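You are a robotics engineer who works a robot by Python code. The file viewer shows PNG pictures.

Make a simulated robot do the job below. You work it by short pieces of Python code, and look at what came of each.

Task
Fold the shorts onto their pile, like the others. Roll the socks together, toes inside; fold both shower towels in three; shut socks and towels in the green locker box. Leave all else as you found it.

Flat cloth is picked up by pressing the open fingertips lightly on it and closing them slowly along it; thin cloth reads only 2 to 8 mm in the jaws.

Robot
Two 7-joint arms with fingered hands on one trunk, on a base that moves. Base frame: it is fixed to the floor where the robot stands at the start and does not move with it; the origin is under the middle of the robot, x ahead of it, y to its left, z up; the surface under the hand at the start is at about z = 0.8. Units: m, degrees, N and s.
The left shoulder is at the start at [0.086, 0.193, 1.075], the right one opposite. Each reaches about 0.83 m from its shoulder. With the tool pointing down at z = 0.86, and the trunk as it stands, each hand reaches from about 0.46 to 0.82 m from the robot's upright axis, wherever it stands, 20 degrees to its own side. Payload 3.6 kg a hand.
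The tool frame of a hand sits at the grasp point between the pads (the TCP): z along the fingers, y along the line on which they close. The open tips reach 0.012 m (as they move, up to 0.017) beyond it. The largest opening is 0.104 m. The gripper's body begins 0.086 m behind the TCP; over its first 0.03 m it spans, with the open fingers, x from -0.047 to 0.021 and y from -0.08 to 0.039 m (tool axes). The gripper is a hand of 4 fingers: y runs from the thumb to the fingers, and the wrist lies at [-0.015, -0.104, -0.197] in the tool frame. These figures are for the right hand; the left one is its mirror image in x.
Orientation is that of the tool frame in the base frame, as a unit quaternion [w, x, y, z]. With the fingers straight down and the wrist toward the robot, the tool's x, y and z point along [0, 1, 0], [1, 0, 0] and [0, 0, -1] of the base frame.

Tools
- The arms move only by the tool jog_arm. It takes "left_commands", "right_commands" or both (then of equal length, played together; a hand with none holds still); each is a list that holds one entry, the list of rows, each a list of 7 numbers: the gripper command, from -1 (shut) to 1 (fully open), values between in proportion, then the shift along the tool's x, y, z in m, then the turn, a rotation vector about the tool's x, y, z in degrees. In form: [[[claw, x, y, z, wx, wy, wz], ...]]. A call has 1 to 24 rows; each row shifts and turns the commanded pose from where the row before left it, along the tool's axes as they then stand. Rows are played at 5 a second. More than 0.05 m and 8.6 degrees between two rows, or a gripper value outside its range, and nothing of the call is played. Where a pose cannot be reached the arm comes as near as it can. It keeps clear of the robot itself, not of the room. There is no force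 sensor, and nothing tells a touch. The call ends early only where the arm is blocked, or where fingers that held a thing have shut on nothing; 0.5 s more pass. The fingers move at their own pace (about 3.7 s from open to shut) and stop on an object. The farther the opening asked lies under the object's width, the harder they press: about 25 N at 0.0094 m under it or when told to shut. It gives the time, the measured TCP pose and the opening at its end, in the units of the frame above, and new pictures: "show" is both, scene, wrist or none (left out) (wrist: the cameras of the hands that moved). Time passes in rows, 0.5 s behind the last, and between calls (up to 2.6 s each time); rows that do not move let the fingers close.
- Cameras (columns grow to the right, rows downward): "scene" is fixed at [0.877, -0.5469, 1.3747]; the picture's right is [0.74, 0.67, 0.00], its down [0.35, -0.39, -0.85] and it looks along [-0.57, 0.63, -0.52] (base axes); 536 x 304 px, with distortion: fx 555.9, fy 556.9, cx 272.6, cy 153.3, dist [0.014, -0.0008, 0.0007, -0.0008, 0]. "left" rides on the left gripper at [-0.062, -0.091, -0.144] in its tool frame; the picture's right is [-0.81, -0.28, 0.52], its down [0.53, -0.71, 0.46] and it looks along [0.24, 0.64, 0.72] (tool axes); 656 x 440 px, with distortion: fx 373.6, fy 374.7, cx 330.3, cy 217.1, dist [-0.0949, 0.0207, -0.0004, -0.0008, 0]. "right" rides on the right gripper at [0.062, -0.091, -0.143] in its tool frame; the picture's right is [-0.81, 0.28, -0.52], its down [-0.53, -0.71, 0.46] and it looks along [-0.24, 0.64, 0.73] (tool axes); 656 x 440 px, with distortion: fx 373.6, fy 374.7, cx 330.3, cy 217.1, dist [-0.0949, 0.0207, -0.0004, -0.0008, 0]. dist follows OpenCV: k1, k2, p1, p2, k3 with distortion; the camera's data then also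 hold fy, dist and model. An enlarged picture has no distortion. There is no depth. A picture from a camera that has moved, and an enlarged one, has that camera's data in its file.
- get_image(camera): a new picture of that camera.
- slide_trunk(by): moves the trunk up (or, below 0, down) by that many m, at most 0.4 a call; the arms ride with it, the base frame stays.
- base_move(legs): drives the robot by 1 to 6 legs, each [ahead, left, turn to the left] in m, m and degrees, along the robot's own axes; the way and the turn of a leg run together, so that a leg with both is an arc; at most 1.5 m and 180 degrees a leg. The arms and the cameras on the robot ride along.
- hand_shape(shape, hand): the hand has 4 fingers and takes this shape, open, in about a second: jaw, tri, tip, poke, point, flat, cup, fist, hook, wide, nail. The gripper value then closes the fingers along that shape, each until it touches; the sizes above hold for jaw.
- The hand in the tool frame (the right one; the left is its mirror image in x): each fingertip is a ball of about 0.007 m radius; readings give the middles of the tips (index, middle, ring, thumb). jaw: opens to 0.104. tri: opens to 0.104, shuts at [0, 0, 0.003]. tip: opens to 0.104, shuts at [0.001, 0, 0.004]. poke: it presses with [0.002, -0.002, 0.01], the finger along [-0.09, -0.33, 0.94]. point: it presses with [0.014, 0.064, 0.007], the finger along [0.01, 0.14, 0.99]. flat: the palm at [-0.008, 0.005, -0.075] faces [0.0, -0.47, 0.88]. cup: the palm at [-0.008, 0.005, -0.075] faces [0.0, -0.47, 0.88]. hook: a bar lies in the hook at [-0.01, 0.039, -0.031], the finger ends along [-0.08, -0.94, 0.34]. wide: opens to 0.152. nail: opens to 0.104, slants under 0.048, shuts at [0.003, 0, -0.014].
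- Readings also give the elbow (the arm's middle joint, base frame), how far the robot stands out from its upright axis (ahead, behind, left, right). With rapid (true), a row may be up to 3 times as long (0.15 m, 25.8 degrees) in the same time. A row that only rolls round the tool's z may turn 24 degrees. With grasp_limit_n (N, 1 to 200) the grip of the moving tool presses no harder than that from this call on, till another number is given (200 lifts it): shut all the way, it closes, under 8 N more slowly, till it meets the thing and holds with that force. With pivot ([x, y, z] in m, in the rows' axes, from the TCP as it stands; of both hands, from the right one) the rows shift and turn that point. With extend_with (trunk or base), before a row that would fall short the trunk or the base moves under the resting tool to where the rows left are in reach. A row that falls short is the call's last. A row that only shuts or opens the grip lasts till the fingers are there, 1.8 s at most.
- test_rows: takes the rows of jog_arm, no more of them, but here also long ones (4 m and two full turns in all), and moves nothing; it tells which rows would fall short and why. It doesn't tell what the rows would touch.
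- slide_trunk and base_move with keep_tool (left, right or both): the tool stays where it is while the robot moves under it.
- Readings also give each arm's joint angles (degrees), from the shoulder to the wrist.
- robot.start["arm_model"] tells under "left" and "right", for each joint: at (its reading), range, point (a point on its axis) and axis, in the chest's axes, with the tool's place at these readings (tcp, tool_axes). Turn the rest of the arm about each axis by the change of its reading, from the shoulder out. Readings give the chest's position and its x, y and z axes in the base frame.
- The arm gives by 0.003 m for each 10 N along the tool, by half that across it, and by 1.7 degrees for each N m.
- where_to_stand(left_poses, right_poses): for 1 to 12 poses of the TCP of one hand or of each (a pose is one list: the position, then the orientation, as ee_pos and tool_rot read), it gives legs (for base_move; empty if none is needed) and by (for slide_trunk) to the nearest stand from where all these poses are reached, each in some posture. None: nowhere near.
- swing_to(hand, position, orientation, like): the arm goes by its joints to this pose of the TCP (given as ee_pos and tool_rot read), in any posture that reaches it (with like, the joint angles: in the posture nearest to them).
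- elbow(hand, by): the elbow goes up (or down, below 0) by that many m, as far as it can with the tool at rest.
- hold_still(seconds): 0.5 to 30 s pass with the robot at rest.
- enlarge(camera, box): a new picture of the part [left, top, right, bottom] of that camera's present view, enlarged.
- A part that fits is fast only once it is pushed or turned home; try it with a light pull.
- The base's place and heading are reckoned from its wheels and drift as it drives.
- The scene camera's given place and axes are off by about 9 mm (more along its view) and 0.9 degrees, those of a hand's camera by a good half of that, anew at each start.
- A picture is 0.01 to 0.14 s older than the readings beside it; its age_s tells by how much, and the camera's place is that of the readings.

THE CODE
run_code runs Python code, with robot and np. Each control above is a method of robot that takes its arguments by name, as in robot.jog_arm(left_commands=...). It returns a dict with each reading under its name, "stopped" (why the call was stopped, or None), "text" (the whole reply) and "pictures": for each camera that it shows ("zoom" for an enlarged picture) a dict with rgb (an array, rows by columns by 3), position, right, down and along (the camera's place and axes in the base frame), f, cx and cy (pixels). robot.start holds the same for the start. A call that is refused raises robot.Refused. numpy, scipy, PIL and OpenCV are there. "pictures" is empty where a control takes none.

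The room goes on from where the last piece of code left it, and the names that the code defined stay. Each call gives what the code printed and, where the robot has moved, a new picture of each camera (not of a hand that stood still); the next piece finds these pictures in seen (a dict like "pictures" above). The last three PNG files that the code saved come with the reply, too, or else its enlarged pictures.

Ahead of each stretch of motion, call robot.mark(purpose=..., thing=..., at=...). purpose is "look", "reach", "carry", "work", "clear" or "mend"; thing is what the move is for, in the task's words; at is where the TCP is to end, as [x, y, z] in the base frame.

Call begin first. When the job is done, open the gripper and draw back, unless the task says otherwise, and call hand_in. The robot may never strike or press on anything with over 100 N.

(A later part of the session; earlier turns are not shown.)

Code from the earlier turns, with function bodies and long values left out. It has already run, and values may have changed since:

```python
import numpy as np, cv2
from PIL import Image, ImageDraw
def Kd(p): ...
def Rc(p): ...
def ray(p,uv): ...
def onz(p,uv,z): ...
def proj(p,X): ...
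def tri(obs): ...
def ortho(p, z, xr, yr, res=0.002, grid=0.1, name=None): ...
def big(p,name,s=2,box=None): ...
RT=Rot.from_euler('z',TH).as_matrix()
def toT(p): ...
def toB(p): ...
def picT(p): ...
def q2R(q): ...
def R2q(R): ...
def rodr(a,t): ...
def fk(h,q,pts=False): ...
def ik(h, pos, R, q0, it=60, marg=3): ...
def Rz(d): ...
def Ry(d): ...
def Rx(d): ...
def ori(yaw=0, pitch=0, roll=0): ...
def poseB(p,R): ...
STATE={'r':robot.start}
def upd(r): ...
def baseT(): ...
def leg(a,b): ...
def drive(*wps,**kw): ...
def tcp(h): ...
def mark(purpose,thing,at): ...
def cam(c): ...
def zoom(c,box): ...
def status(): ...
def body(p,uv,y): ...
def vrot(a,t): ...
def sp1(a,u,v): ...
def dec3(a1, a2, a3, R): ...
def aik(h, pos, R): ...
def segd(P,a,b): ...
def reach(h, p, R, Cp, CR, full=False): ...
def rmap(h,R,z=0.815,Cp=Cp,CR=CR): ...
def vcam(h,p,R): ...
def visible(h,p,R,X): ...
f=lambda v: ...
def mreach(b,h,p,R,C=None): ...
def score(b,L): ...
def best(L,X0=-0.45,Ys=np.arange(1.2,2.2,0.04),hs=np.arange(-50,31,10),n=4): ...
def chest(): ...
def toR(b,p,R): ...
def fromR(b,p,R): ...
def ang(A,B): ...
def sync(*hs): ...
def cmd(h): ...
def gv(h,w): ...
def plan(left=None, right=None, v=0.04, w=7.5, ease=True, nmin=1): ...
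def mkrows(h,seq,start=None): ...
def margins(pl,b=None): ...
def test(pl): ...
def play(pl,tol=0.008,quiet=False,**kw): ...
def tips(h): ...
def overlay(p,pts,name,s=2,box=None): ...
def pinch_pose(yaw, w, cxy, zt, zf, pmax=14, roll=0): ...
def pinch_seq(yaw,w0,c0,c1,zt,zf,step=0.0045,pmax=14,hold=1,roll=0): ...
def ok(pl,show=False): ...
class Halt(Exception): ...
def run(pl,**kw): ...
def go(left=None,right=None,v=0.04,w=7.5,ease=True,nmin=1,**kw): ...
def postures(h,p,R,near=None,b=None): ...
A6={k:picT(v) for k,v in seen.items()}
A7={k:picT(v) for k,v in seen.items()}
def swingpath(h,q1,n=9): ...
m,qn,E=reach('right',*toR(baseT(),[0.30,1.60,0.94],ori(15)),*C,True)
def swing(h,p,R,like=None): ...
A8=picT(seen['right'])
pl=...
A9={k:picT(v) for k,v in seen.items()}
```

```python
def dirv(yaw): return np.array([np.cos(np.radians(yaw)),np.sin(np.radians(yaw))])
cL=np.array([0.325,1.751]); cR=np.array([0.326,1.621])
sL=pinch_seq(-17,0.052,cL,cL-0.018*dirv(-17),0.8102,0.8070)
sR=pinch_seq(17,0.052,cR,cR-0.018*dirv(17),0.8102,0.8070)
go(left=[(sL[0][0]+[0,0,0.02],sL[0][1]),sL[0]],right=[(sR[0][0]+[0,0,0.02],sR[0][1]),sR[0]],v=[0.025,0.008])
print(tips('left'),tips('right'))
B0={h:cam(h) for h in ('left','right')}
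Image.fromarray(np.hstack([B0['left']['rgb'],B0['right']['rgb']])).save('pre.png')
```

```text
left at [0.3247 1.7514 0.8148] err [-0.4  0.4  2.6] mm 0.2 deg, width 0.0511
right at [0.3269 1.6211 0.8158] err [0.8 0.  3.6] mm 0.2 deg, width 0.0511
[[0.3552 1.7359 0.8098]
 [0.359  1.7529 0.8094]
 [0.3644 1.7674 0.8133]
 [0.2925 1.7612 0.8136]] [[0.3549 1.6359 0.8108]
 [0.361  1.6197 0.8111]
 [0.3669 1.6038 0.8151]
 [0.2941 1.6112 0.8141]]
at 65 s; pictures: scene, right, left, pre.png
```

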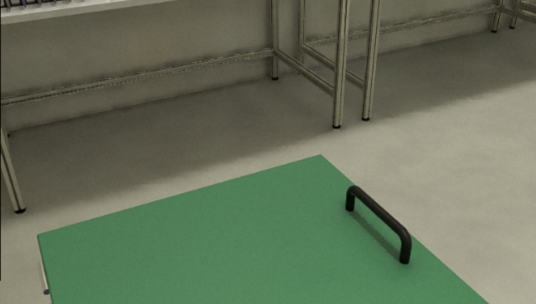

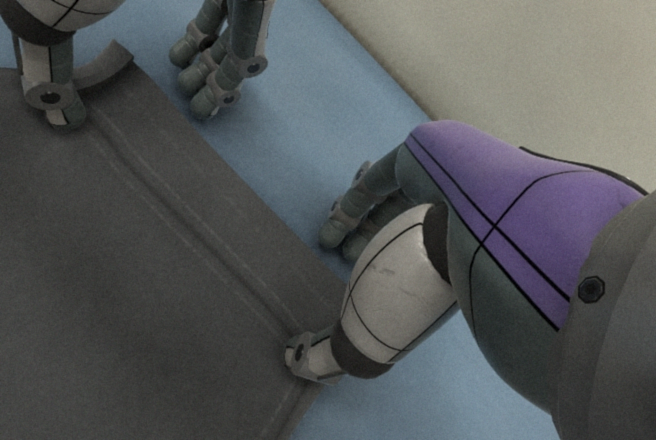

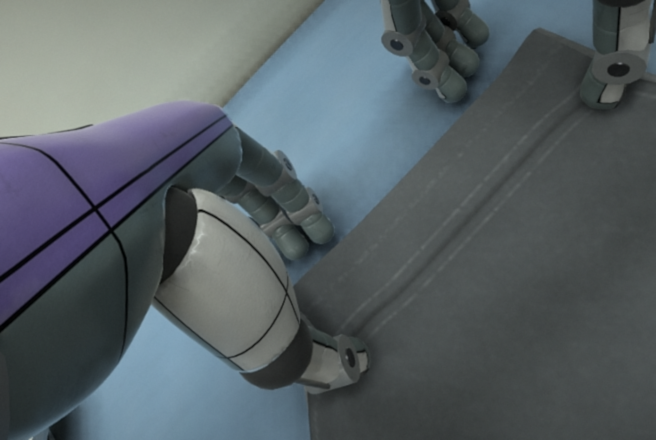

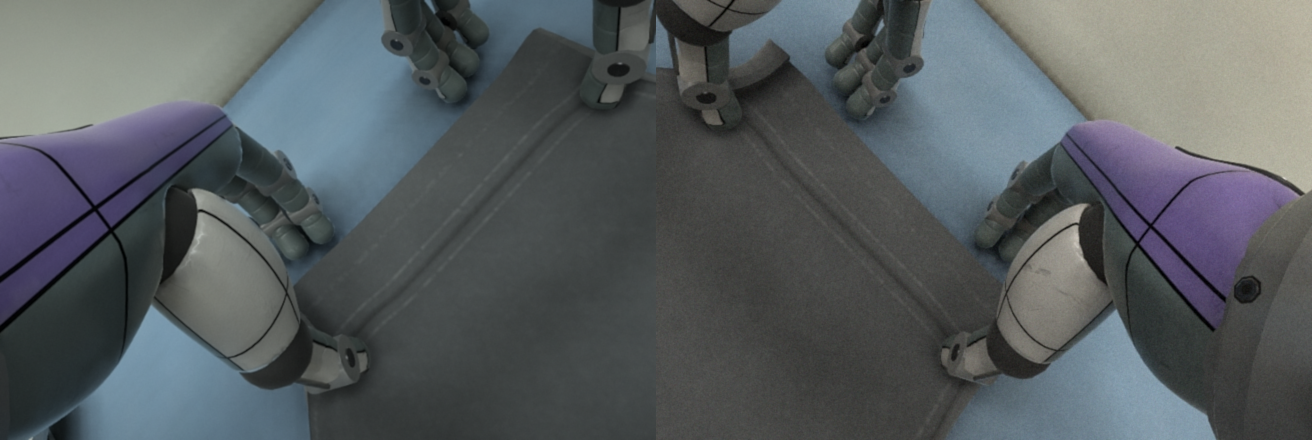

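```python
sL=pinch_seq(-17,0.052,cL,cL-0.020*dirv(-17),0.8125,0.8068,pmax=10)
sR=pinch_seq(17,0.052,cR,cR-0.020*dirv(17),0.8128,0.8068,pmax=10)
run({'left':sL,'right':sR})
print(tips('left'),tips('right'))
big(zoom('left',[230,170,450,400]),'z1.png',1.3); big(zoom('right',[230,170,450,400]),'z2.png',1.3)
```

```text
left at [0.3067 1.7567 0.8151] err [0.2 0.1 1.4] mm 0.7 deg, width 0.0059
right at [0.3077 1.6157 0.8147] err [0.2 0.3 0.7] mm 1.6 deg, width 0.0055
[[0.314  1.7444 0.8099]
 [0.3179 1.7647 0.8105]
 [0.3201 1.7806 0.8144]
 [0.3029 1.7547 0.8155]] [[0.3152 1.6269 0.8094]
 [0.3165 1.6063 0.8118]
 [0.3202 1.5908 0.8134]
 [0.3079 1.6193 0.8157]]
at 68 s; pictures: scene, right, left, z1.png, z2.png
```

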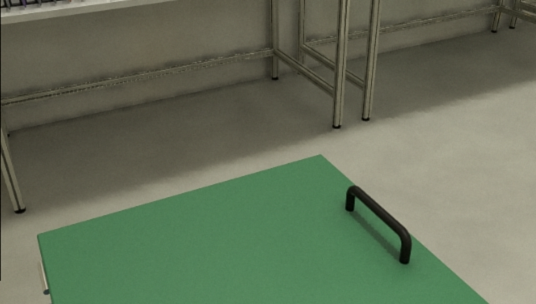

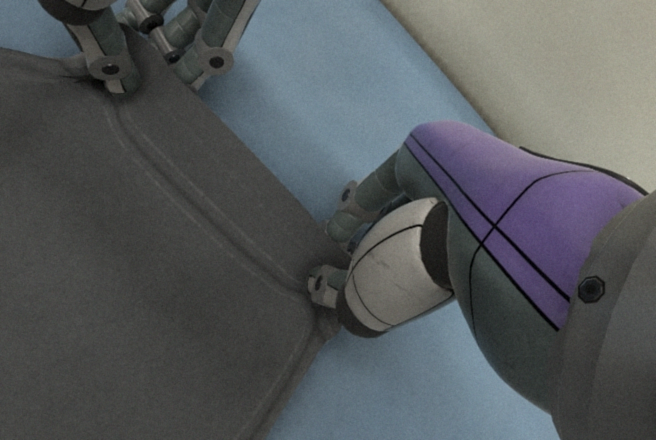

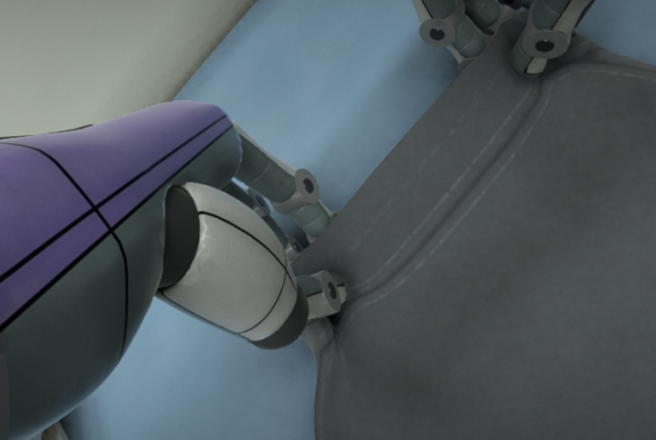

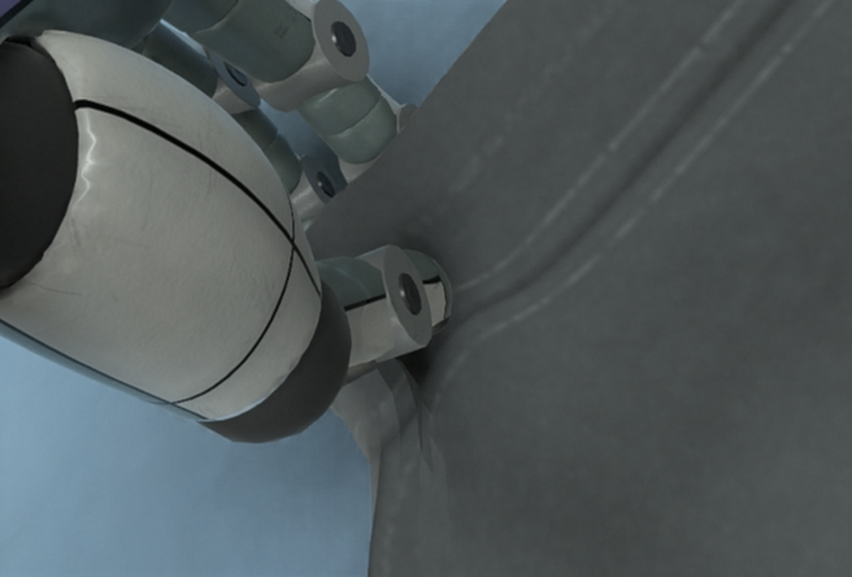

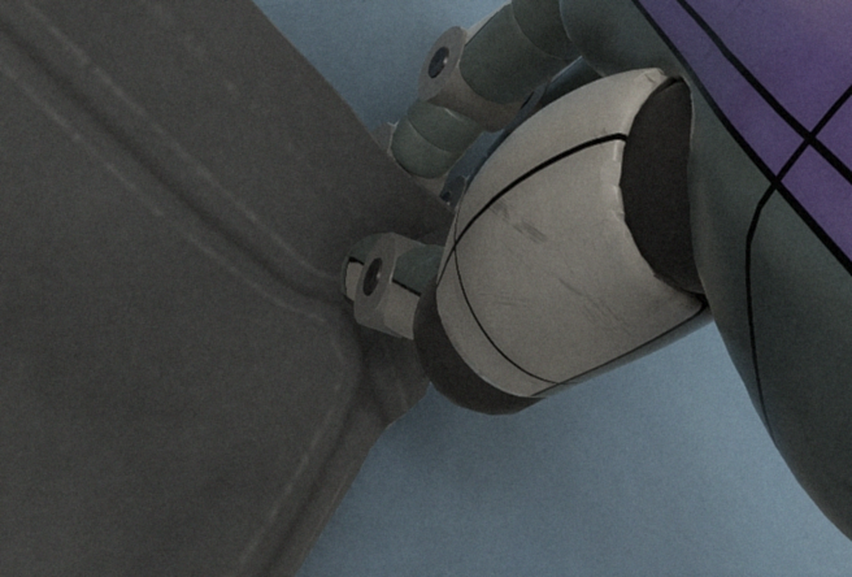

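```python
def oriP(yaw,pitch): return Ry(-pitch)@ori(yaw)
mark('work','shorts',[-0.155,1.757,0.835])
go(left=[([0.275,1.757,0.89],oriP(-17,-3)),([0.19,1.757,0.972],oriP(-17,8))],right=[([0.275,1.616,0.89],oriP(17,-3)),([0.19,1.616,0.972],oriP(17,8))],v=0.025)
```

```text
left at [0.1868 1.7571 0.9701] err [-3.2  0.1 -1.9] mm 0.9 deg, width 0.0016
right at [0.1855 1.6159 0.9691] err [-4.5 -0.1 -2.9] mm 1.8 deg, width 0.0
at 71 s; pictures: scene, right, left
```

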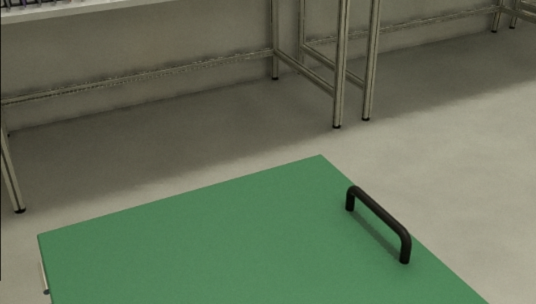

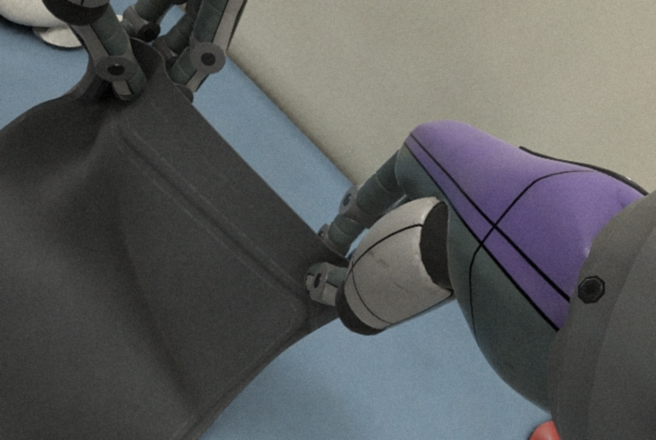

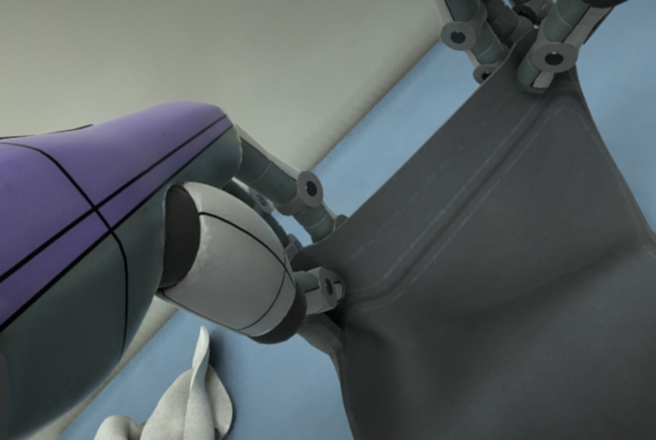

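```python
b=baseT()
r=drive((b[0]-0.235,b[1],b[2])); status()
```

```text
legs [[-0.235, 0.001, 0.0]] base [-0.6689  1.682   0.3   ]
t 76.0 base [-0.6689  1.682   0.3   ] chest [-0.5988  1.6823  1.088 ] trunk [-0.307, 0.23]
left [-0.0472  1.7589  0.9703] z [ 0.1517 -0.0054 -0.9884] y [ 0.9472 -0.2849  0.147 ] w 0.0016 q [127.1, 38.1, -80.9, 101.9, 59.6, -70.8, 49.6] elb [-0.3213  2.0465  1.096 ]
right [-0.0477  1.6176  0.9689] z [ 0.1676  0.0081 -0.9858] y [0.9414 0.2957 0.1625] w 0.0 q [127.7, 37.8, -82.3, 102.9, 58.2, -70.3, 51.8] elb [-0.3164  1.3225  1.098 ]
at 76 s; pictures: scene, right, left
```

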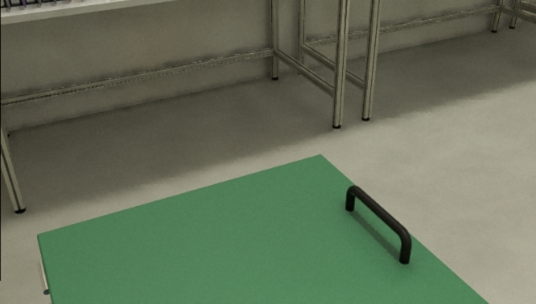

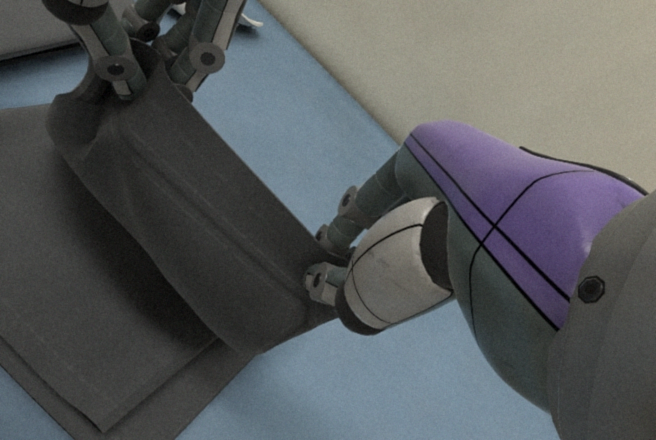

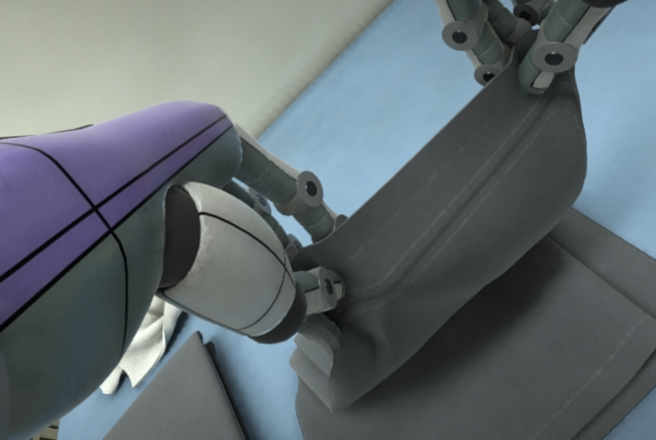

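```python
A10={k:picT(v) for k,v in seen.items()}
print('top hem',onz(A10['right'],[(105,432),(2,337),(215,340)],0.81),'low hem',onz(A10['right'],[(2,364),(75,438),(175,438),(250,360)],0.804))
print('pile',onz(A10['left'],[(197,331)],0.828),onz(A10['left'],[(210,343)],0.81))
go(left=[([-0.115,1.757,0.915],oriP(-17,22)),([-0.160,1.757,0.842],oriP(-17,33))],right=[([-0.115,1.616,0.915],oriP(17,22)),([-0.160,1.616,0.842],oriP(17,33))],v=0.025)
```

```text
top hem [[-0.1174  1.6431  0.81  ]
 [-0.1208  1.7283  0.81  ]
 [-0.0216  1.6323  0.81  ]] low hem [[-0.129   1.716   0.804 ]
 [-0.1292  1.6533  0.804 ]
 [-0.0907  1.6062  0.804 ]
 [-0.0091  1.5989  0.804 ]]
pile [[0.2063 1.9745 0.828 ]] [[0.1921 1.9735 0.81  ]]
left at [-0.1603  1.7555  0.838 ] err [-0.3 -1.5 -4. ] mm 1.0 deg, width 0.0012
right at [-0.1595  1.6182  0.8354] err [ 0.5  2.2 -6.6] mm 2.0 deg, width 0.0
at 78 s; pictures: scene, right, left
```

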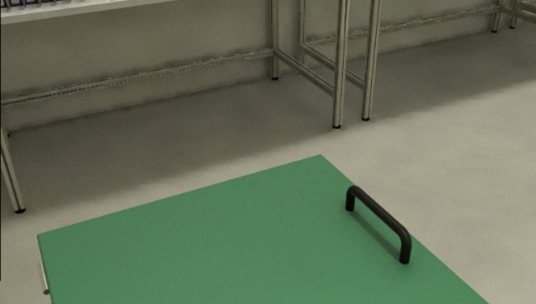

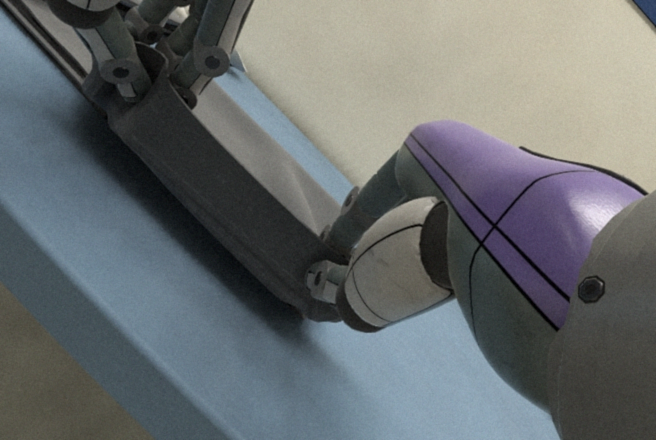

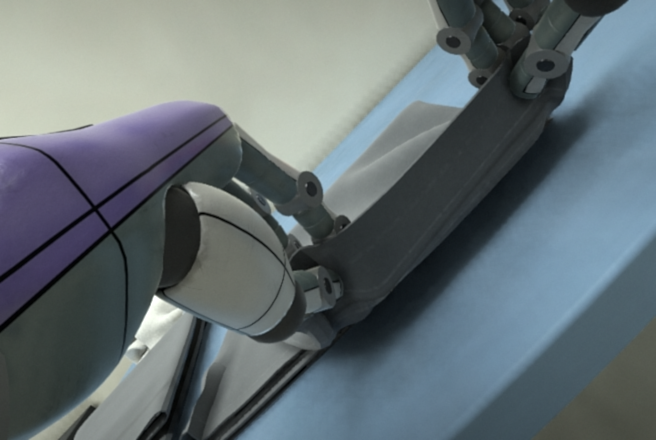

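```python
sync()
mark('clear','shorts',[-0.16,1.80,0.98])
go(left=[([-0.163,1.757,0.833],oriP(-17,35),0.006),([-0.195,1.757,0.842],oriP(-17,35),0.036),([-0.20,1.775,0.90],oriP(-17,22),0.05),([-0.13,1.82,0.99],oriP(-17,5),0.06)],
   right=[([-0.163,1.616,0.833],oriP(17,35),0.006),([-0.195,1.616,0.842],oriP(17,35),0.036),([-0.20,1.61,0.90],oriP(17,22),0.05),([-0.13,1.62,0.99],oriP(17,5),0.06)],v=0.03)
```

```text
left 15 rows, margins [7, 7, 6, 5, 3, 2, 1, -99, -99, -99, -99, 3, 11, 19, 25]
right 15 rows, margins [7, 7, 6, 5, 3, 2, 1, 0, -99, -99, 0, 5, 12, 21, 27]
TEST: left hand would fall short: row 9, 10, 11 (row 9: joint 4 at its end (1 is at the shoulder); short by 0.026 m and 5.0 degrees; another posture of the arm reaches the last pose; with extend_with the robot looks for a place from which the rows are in reach)
right hand would fall short: row 9, 10, 11 (row 9: joint 4 at its end (1 is at the shoulder); short by 0.023 m and 5.0 degrees; another posture of the arm reaches the last pose; with extend_with the robot looks for a place from which the rows are in reach)
left fingertips at the last pose, as now bent (base frame): [[1.739, -0.498, 0.987], [1.759, -0.516, 0.988], [1.775, -0.519, 0.991], [1.755, -0.501, 0.991]]
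right fingertips at the last pose, as now bent (base frame): [[1.57, -0.446, 0.986], [1.554, -0.433, 0.989], [1.538, -0.432, 0.991], [1.569, -0.436, 0.991]]
Traceback (most recent call last):
  File "code49", line 4, in <module>
    go(left=[([-0.163,1.757,0.833],oriP(-17,35),0.006),([-0.195,1.757,0.842],oriP(-17,35),0.036),([-0.20,1.775,0.90],oriP(-17,22),0.05),([-0.13,1.82,0.99],oriP(-17,5),0.06)],
    ~~^^^^^^^^^^^^^^^^^^^^^^^^^^^^^^^^^^^^^^^^^^^^^^^^^^^^^^^^^^^^^^^^^^^^^^^^^^^^^^^^^^^^^^^^^^^^^^^^^^^^^^^^^^^^^^^^^^^^^^^^^^^^^^^^^^^^^^^^^^^^^^^^^^^^^^^^^^^^^^^^^^^^^^^^
Halt: not in reach; nothing moved
at 79 s; pictures: scene
```

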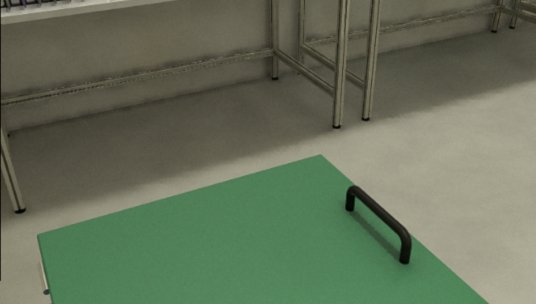

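```python
go(left=[([-0.163,1.757,0.833],oriP(-17,33),0.006),([-0.193,1.757,0.840],oriP(-17,24),0.036),([-0.195,1.775,0.90],oriP(-17,10),0.05),([-0.13,1.82,0.99],oriP(-17,0),0.06)],
   right=[([-0.163,1.616,0.833],oriP(17,33),0.006),([-0.193,1.616,0.840],oriP(17,24),0.036),([-0.195,1.61,0.90],oriP(17,10),0.05),([-0.13,1.62,0.99],oriP(17,0),0.06)],v=0.03)
```

```text
left at [-0.1295  1.8204  0.99  ] err [0.5 0.4 0. ] mm 0.5 deg, width 0.0605
right at [-0.1289  1.6186  0.99  ] err [ 1.1 -1.4  0. ] mm 0.3 deg, width 0.0593
at 84 s; pictures: scene, right, left
```

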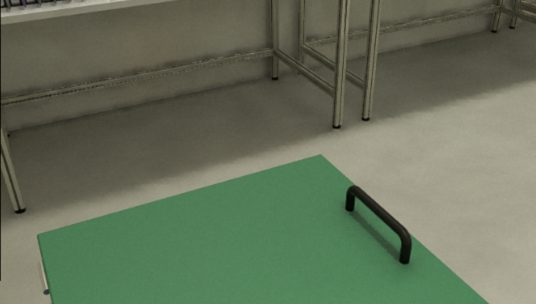

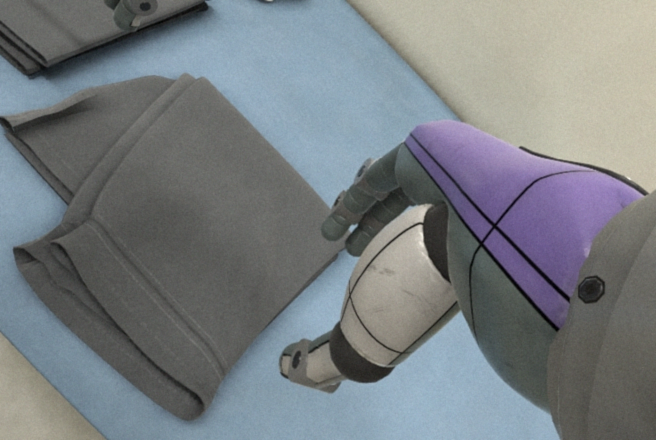

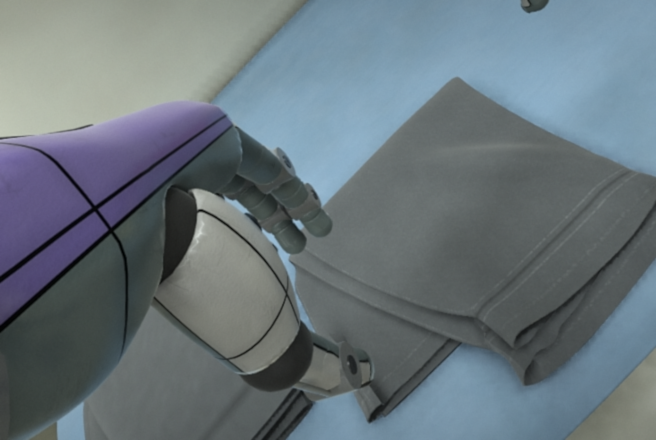

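```python
A11={k:picT(v) for k,v in seen.items()}
a=ortho(A11['left'],0.82,(-0.25,0.35),(1.5,2.3),0.0012,0.05)
b=ortho(A11['right'],0.82,(-0.25,0.35),(1.5,2.3),0.0012,0.05)
Image.fromarray(np.hstack([a,b])).save('o1.png')
big(zoom('right',[0,50,360,440]),'z1.png',1.5)
for a,b in (((53,241),(513,347)),((16,262),(526,385)),((90,217),(475,317)),((198,76),(295,252)),((3,122),(368,420))):
    print(tri([(A11['right'],a),(A11['left'],b)]))
```

```text
(array([-0.1663,  1.7734,  0.8205]), [0.0028833508758901246, 0.0028833508758901454])
(array([-0.188 ,  1.7872,  0.7881]), [0.0012103101708379122, 0.001210310170837914])
(array([-0.1304,  1.7764,  0.8163]), [0.0012046716860653875, 0.0012046716860652938])
(array([0.08  , 1.8671, 0.8052]), [0.0019108452840353694, 0.0019108452840352627])
(array([-0.1176,  1.9145,  0.7801]), [0.0008645244522167556, 0.0008645244522166253])
at 84 s; pictures: o1.png, z1.png
```

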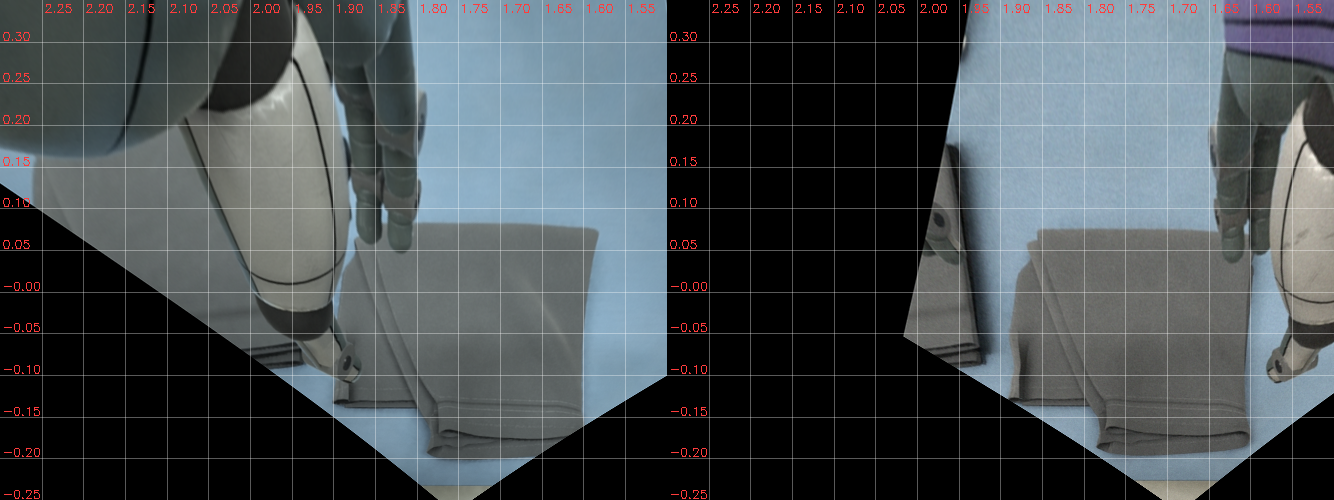

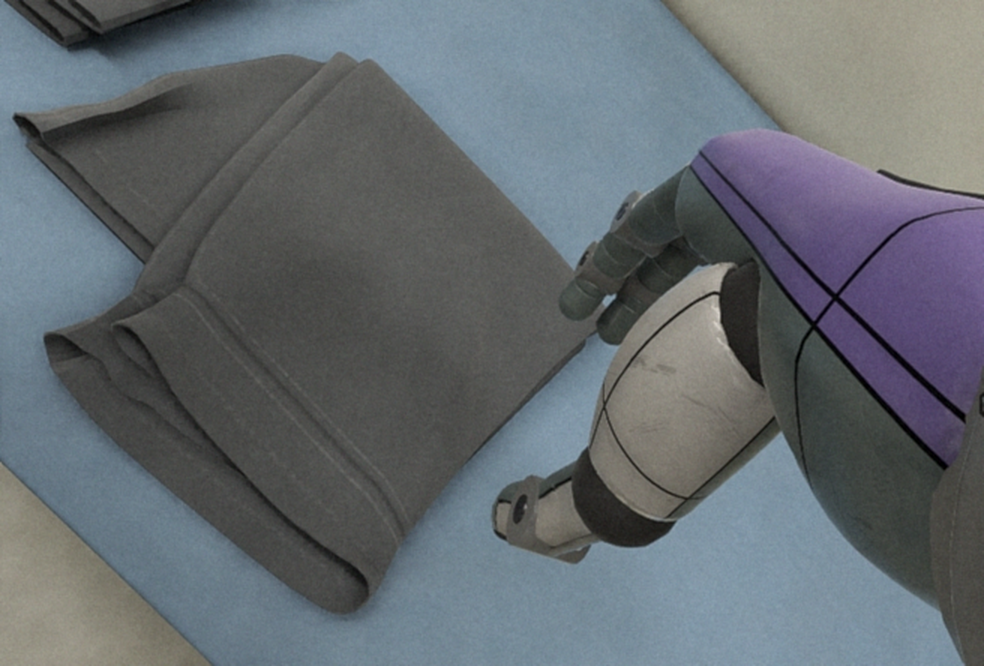

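```python
sync()
cL=np.array([0.064,1.815]); cR=np.array([0.063,1.630])
sL=pinch_seq(-8,0.052,cL,cL-0.018*dirv(-8),0.8185,0.8068,pmax=15)
sR=pinch_seq(8,0.052,cR,cR-0.018*dirv(8),0.8185,0.8068,pmax=15)
margins({'left':sL,'right':sR})
mark('reach','shorts',sL[-1][0])
go(left=[([0.02,1.817,0.92],sL[0][1],0.052),(sL[0][0]+[0,0,0.03],sL[0][1]),sL[0]],right=[([0.02,1.628,0.92],sR[0][1],0.052),(sR[0][0]+[0,0,0.03],sR[0][1]),sR[0]],v=[0.04,0.025,0.01])
print(tips('left'),tips('right'))
```

```text
left 14 rows, margins [38, 38, 38, 37, 35, 33, 29, 28, 30, 31, 33, 34, 36, 36]
right 14 rows, margins [29, 28, 28, 27, 26, 25, 19, 17, 20, 23, 25, 26, 27, 27]
left at [0.0657 1.8165 0.8172] err [1.1 1.6 1. ] mm 0.3 deg, width 0.0515
right at [0.0642 1.6304 0.817 ] err [0.6 0.3 0.8] mm 0.3 deg, width 0.0515
[[0.0967 1.8056 0.8085]
 [0.0992 1.8227 0.8079]
 [0.102  1.84   0.8112]
 [0.0317 1.8209 0.8194]] [[0.0948 1.6398 0.8098]
 [0.0974 1.6247 0.8077]
 [0.1018 1.6076 0.8109]
 [0.0304 1.6256 0.8194]]
at 87 s; pictures: scene, right, left
```

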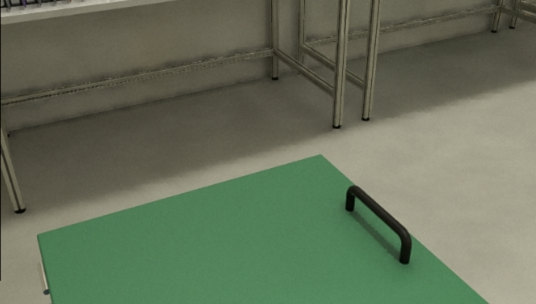

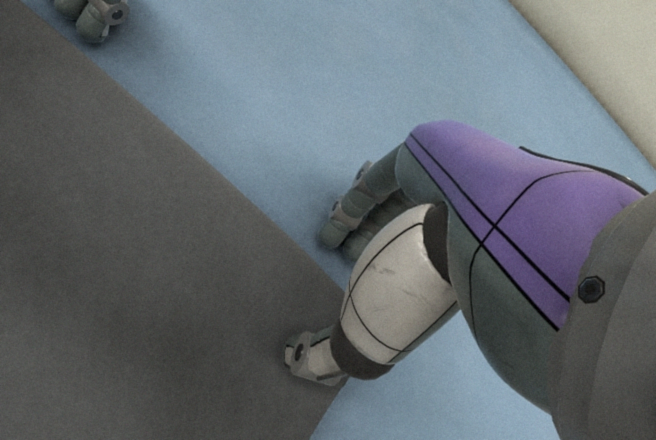

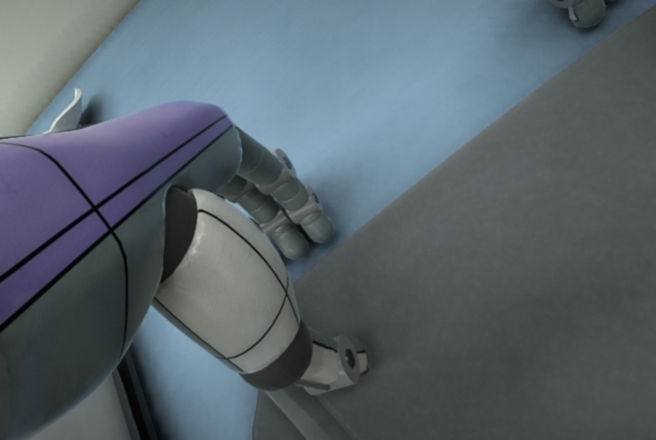

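```python
run({'left':sL[1:],'right':sR[1:]})
print(tips('left'),tips('right'))
```

```text
left at [0.048  1.8192 0.8197] err [0.9 1.8 0.9] mm 0.5 deg, width 0.0086
right at [0.0465 1.6277 0.8203] err [0.4 0.  1.5] mm 0.2 deg, width 0.0101
[[0.058  1.8123 0.8122]
 [0.0598 1.8288 0.8141]
 [0.0587 1.8462 0.8166]
 [0.0439 1.8164 0.821 ]] [[0.0551 1.6369 0.8137]
 [0.0589 1.6182 0.8143]
 [0.0576 1.5999 0.8172]
 [0.0407 1.6297 0.8222]]
at 90 s; pictures: scene, right, left
```

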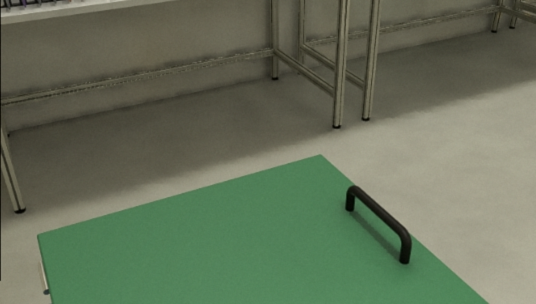

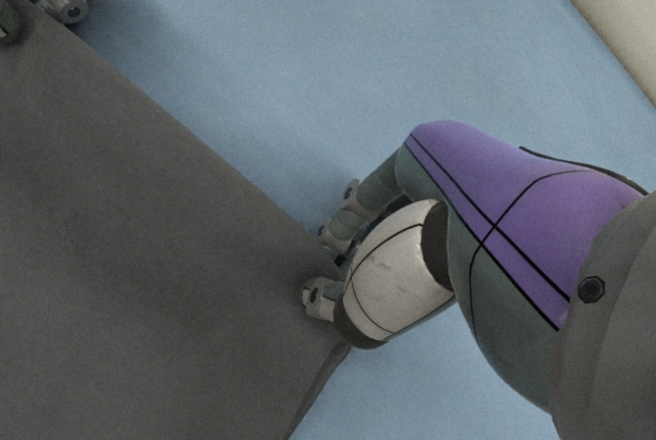

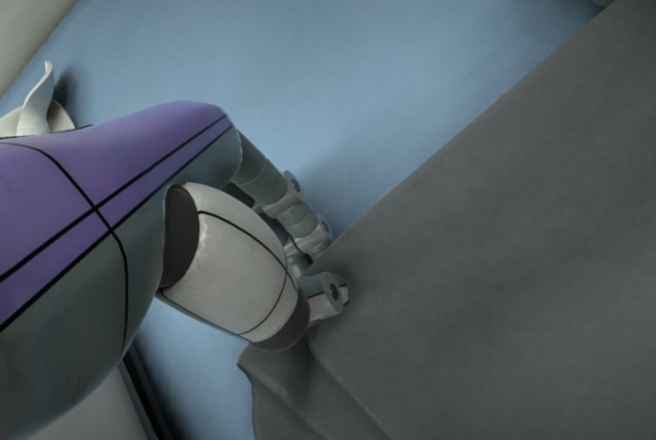

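```python
sync()
pL,RL=cmd('left'); pR,RR=cmd('right'); print(pL,pR)
def pair(mid,yaw,pitch,half,yw=8,w=None):
    d=Rz(yaw)@np.array([0,half,0]); m=np.array(mid,float)
    return (m+d,Rz(yaw)@oriP(-yw,pitch),w),(m-d,Rz(yaw)@oriP(yw,pitch),w)
def pairs(L,half,yw=8):
    P=[pair(l[0],l[1],l[2],half,yw,l[3] if len(l)>3 else None) for l in L]
    return dict(left=[p[0] for p in P],right=[p[1] for p in P])
ym=(pL[1]+pR[1])/2; half=(pL[1]-pR[1])/2-0.001
pl=plan(**pairs([([0.02,ym,0.90],0,-12),([-0.075,ym,1.015],0,-4),([-0.185,ym,1.10],0,3)],half),v=0.028)
margins(pl)
bp=(-0.575,2.03,6)
for m,pt in (([-0.10,2.078,1.07],3),([0.158,2.106,0.85],-12)):
    l,r_=pair(m,6,pt,half); print(mreach(bp,'left',l[0],l[1],chest()),mreach(bp,'right',r_[0],r_[1],chest()))
mark('carry','shorts',[0.148,2.2,0.85])
run(pl)
```

```text
[0.048  1.8192 0.8197] [0.0465 1.6277 0.8203]
left 15 rows, margins [39, 43, 44, 42, 39, 37, 36, 34, 32, 31, 29, 27, 24, 22, 21]
right 15 rows, margins [29, 33, 36, 40, 38, 38, 35, 32, 31, 30, 26, 23, 23, 20, 18]
21.763888195089578 21.47741410691981
25.892762821279348 26.533691416010043
left at [-0.1841  1.8184  1.1   ] err [0.9 0.2 0. ] mm 0.3 deg, width 0.0023
right at [-0.1854  1.6283  1.0978] err [-0.4 -0.4 -2.2] mm 0.3 deg, width 0.0035
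at 94 s; pictures: scene, right, left
```

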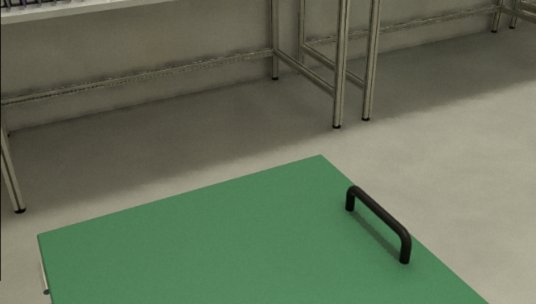

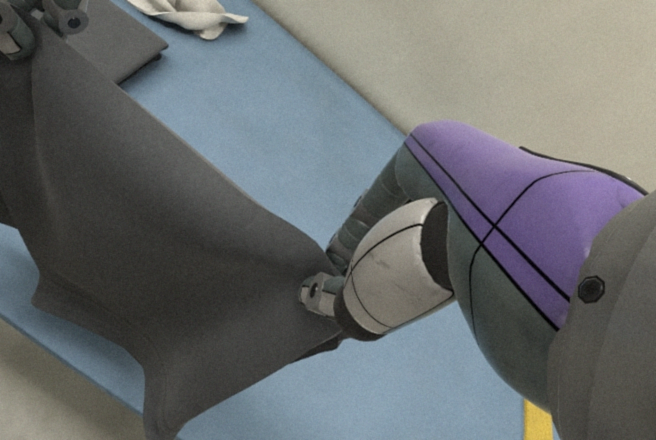

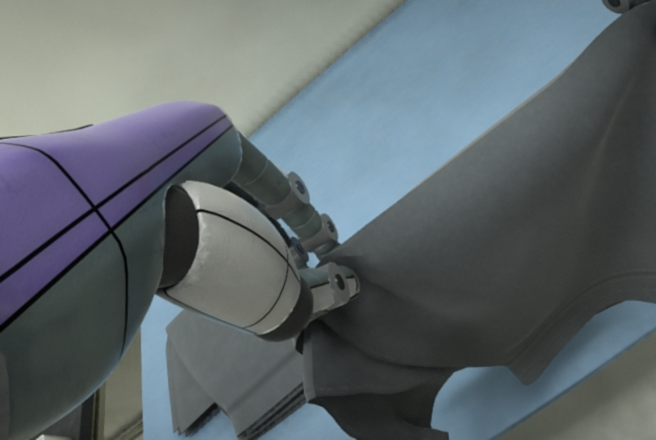

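```python
A12={k:picT(v) for k,v in seen.items()}
big(zoom('left',[150,200,560,440]),'z1.png',1.8); big(zoom('right',[0,150,400,440]),'z2.png',1.6)
print('pile far right',onz(A12['right'],(168,44),0.832),'waist corner',tri([(A12['right'],(32,303)),(A12['left'],(528,385))]))
print(STATE['r']['left_fingertips'],STATE['r']['right_fingertips'])
```

```text
pile far right [0.1972 1.9625 0.832 ] waist corner (array([-0.2196,  1.7757,  0.8725]), [0.002995865321294705, 0.0029958653212947156])
[[-0.008, 0.0134, 0.0052], [0.0108, 0.0059, 0.0027], [0.0274, 0.0025, 0.0003], [-0.0079, -0.0024, 0.0004]] [[0.0013, 0.0123, 0.0041], [-0.0113, 0.0071, 0.0029], [-0.028, 0.0046, 0.0006], [0.0037, -0.0043, 0.001]]
at 97 s; pictures: z1.png, z2.png
```

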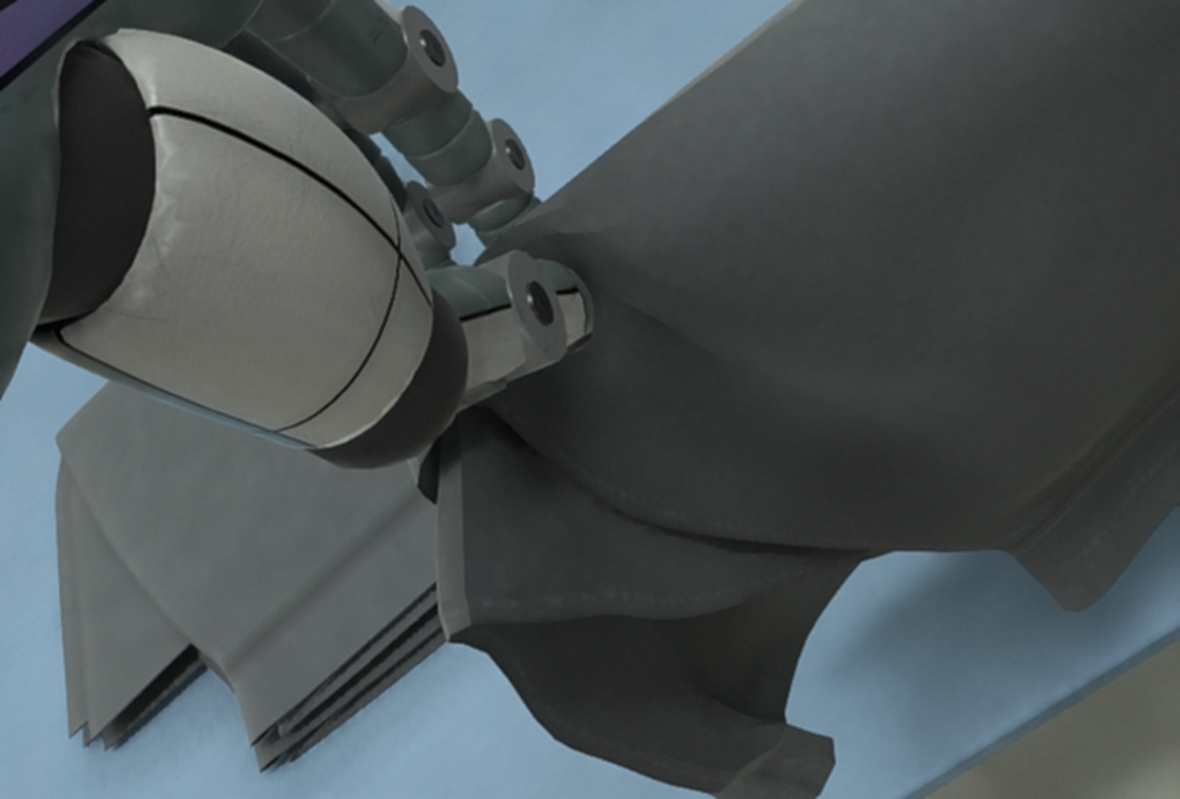

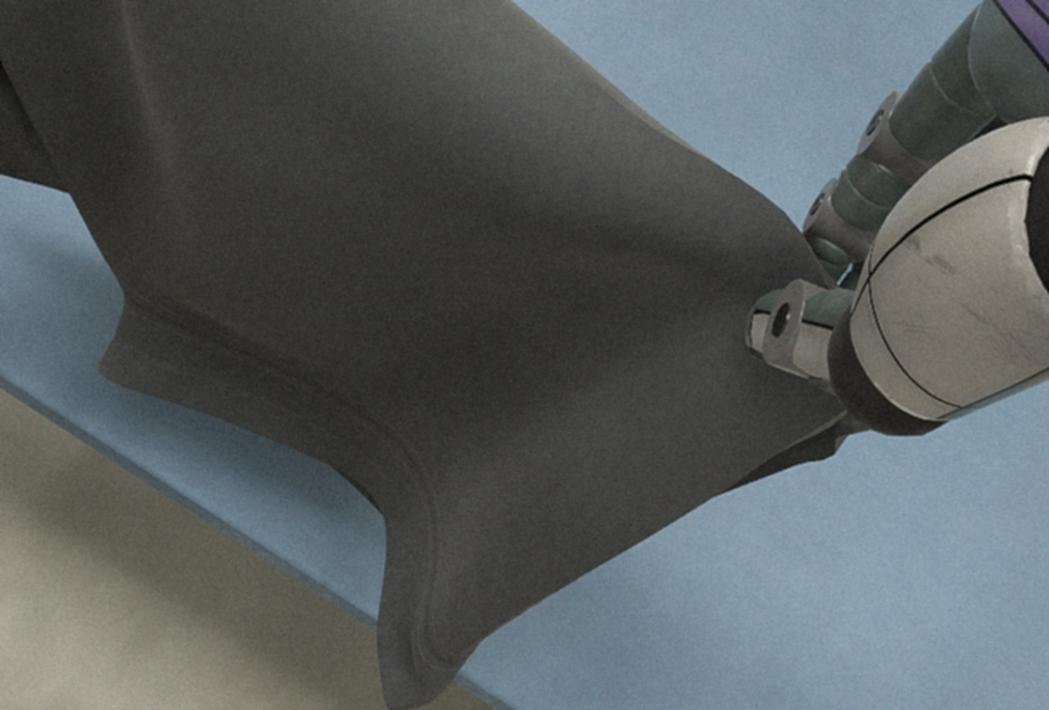

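```python
for n,uv in (('inner waist corner',(448,437)),('seam bend',(308,402)),('seam top',(304,335)),('dark tip',(300,350)),('inner waistband start',(433,428))):
    print(n,[onz(A12['left'],uv,z).round(3).tolist() for z in (0.82,0.86,0.9,0.95,1.0,1.05,1.09)])
print(tri([(A12['left'],(455,370)),(A12['right'],(0,222))]))
p=cam('left'); q=cam('right')
g=lambda im:(255*np.clip(im/255.*1.0,0,1)**0.55).astype(np.uint8)
z=zoom('left',[270,290,480,440]); Image.fromarray(g(z['rgb'])).resize((1100,786)).save('z1.png')
z=zoom('right',[0,0,200,260]); Image.fromarray(g(z['rgb'])).save('z2.png')
```

```text
inner waist corner [[-0.212, 1.871, 0.82], [-0.22, 1.862, 0.86], [-0.227, 1.852, 0.9], [-0.237, 1.84, 0.95], [-0.246, 1.827, 1.0], [-0.255, 1.815, 1.05], [-0.263, 1.805, 1.09]]
seam bend [[-0.096, 2.009, 0.82], [-0.114, 1.986, 0.86], [-0.133, 1.963, 0.9], [-0.156, 1.934, 0.95], [-0.179, 1.906, 1.0], [-0.203, 1.877, 1.05], [-0.221, 1.854, 1.09]]
seam top [[-0.011, 1.981, 0.82], [-0.037, 1.961, 0.86], [-0.064, 1.941, 0.9], [-0.098, 1.915, 0.95], [-0.131, 1.89, 1.0], [-0.164, 1.865, 1.05], [-0.191, 1.844, 1.09]]
dark tip [[-0.027, 1.995, 0.82], [-0.052, 1.973, 0.86], [-0.077, 1.952, 0.9], [-0.108, 1.925, 0.95], [-0.14, 1.898, 1.0], [-0.171, 1.871, 1.05], [-0.197, 1.849, 1.09]]
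inner waistband start [[-0.198, 1.881, 0.82], [-0.207, 1.87, 0.86], [-0.216, 1.859, 0.9], [-0.227, 1.846, 0.95], [-0.238, 1.833, 1.0], [-0.249, 1.819, 1.05], [-0.257, 1.809, 1.09]]
(array([-0.2038,  1.81  ,  0.9514]), [0.0014131250041372768, 0.001413125004137279])
at 97 s; pictures: z1.png, z2.png
```

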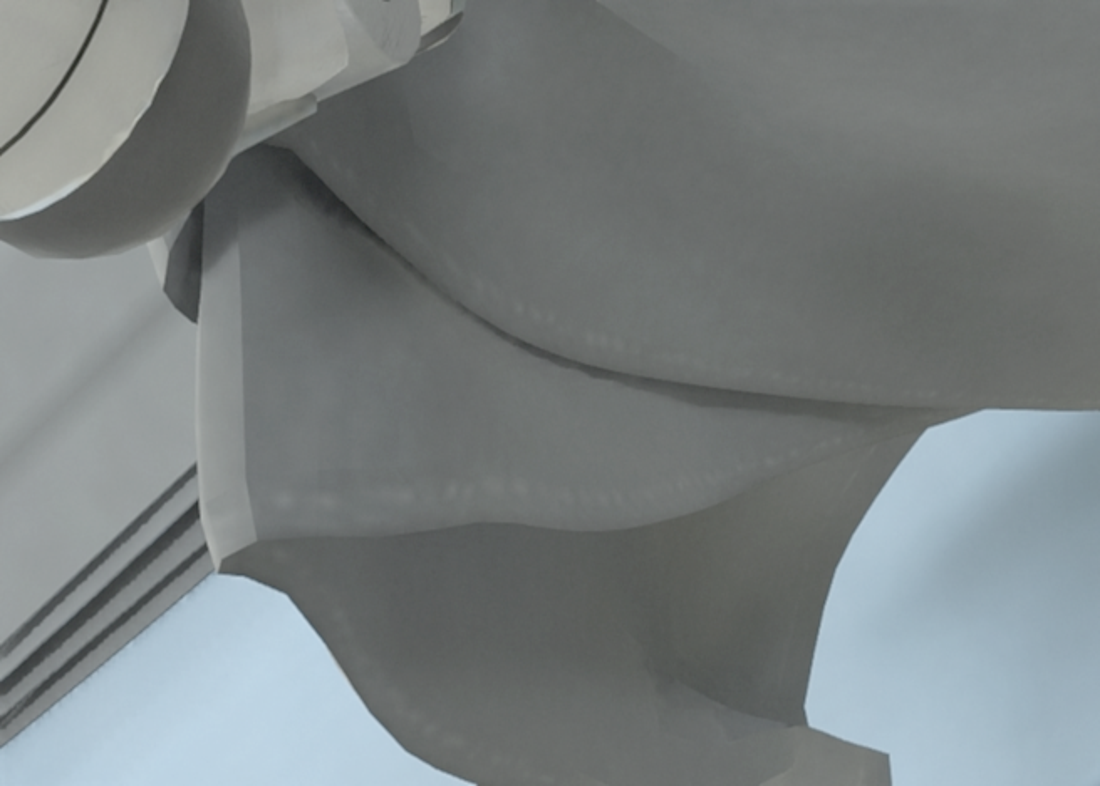

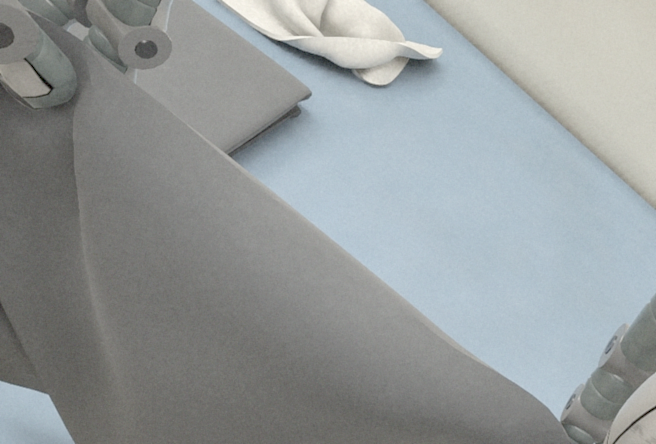

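```python
r=drive((-0.58,2.028,6)); sync(); status()
```

```text
legs [[0.108, 0.341, 5.7]] base [-0.5818  2.0225  6.5   ]
t 100.8 base [-0.5818  2.0225  6.5   ] chest [-0.5112  2.0307  1.0882] trunk [-0.307, 0.229]
left [-0.1134  2.2106  1.0997] z [ 0.0516  0.0064 -0.9986] y [ 0.9984 -0.0255  0.0515] w 0.0023 q [142.7, 48.8, -68.2, 117.9, 82.6, -96.9, 59.5] elb [-0.3324  2.4628  1.16  ]
right [-0.0942  2.0217  1.098 ] z [ 0.0538  0.0018 -0.9985] y [0.9687 0.2425 0.0527] w 0.0023 q [142.7, 34.7, -68.8, 115.2, 78.9, -100.8, 69.7] elb [-0.2032  1.716   1.175 ]
at 101 s; pictures: scene, right, left
```

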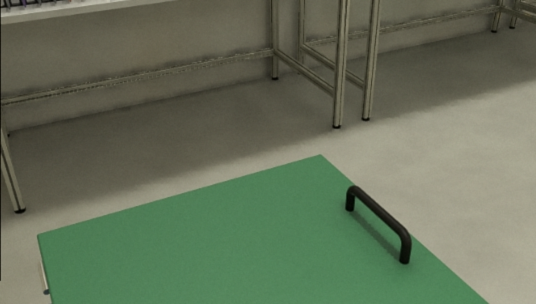

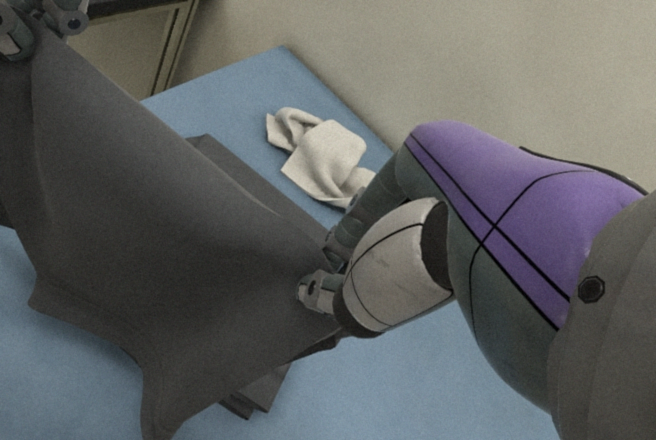

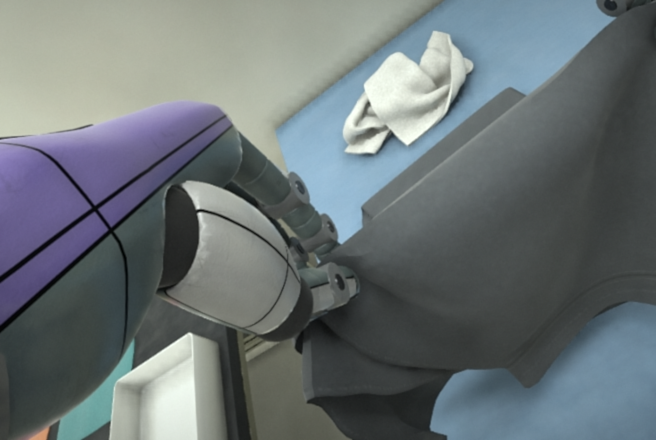

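```python
A13={k:picT(v) for k,v in seen.items()}
print('far right',onz(A13['left'],(509,87),0.832),'far left',onz(A13['left'],(362,206),0.832),onz(A13['right'],(207,134),0.832),tri([(A13['left'],(362,206)),(A13['right'],(207,134))]))
print('near right top',onz(A13['right'],(268,412),0.82),'low',onz(A13['right'],(248,420),0.803))
print('rag',tri([(A13['left'],(408,145)),(A13['right'],(281,170))]),tri([(A13['left'],(395,53)),(A13['right'],(332,120))]))
print('waist fold corner',onz(A13['right'],(165,439),0.87))
```

```text
far right [0.2011 1.9603 0.832 ] far left [0.1719 2.2328 0.832 ] [0.167  2.2294 0.832 ] (array([0.179 , 2.2344, 0.8217]), [0.0018945302660075092, 0.0018945302660077605])
near right top [-0.0605  1.9299  0.82  ] low [-0.0754  1.9392  0.803 ]
rag (array([0.2429, 2.1234, 0.8123]), [0.0013242091501350617, 0.0013242091501352122]) (array([0.1062, 2.0954, 1.0409]), [0.0043931166892402585, 0.00439311668924026])
waist fold corner [-0.1504  2.0084  0.87  ]
at 101 s; pictures: none, as the robot has not moved
```

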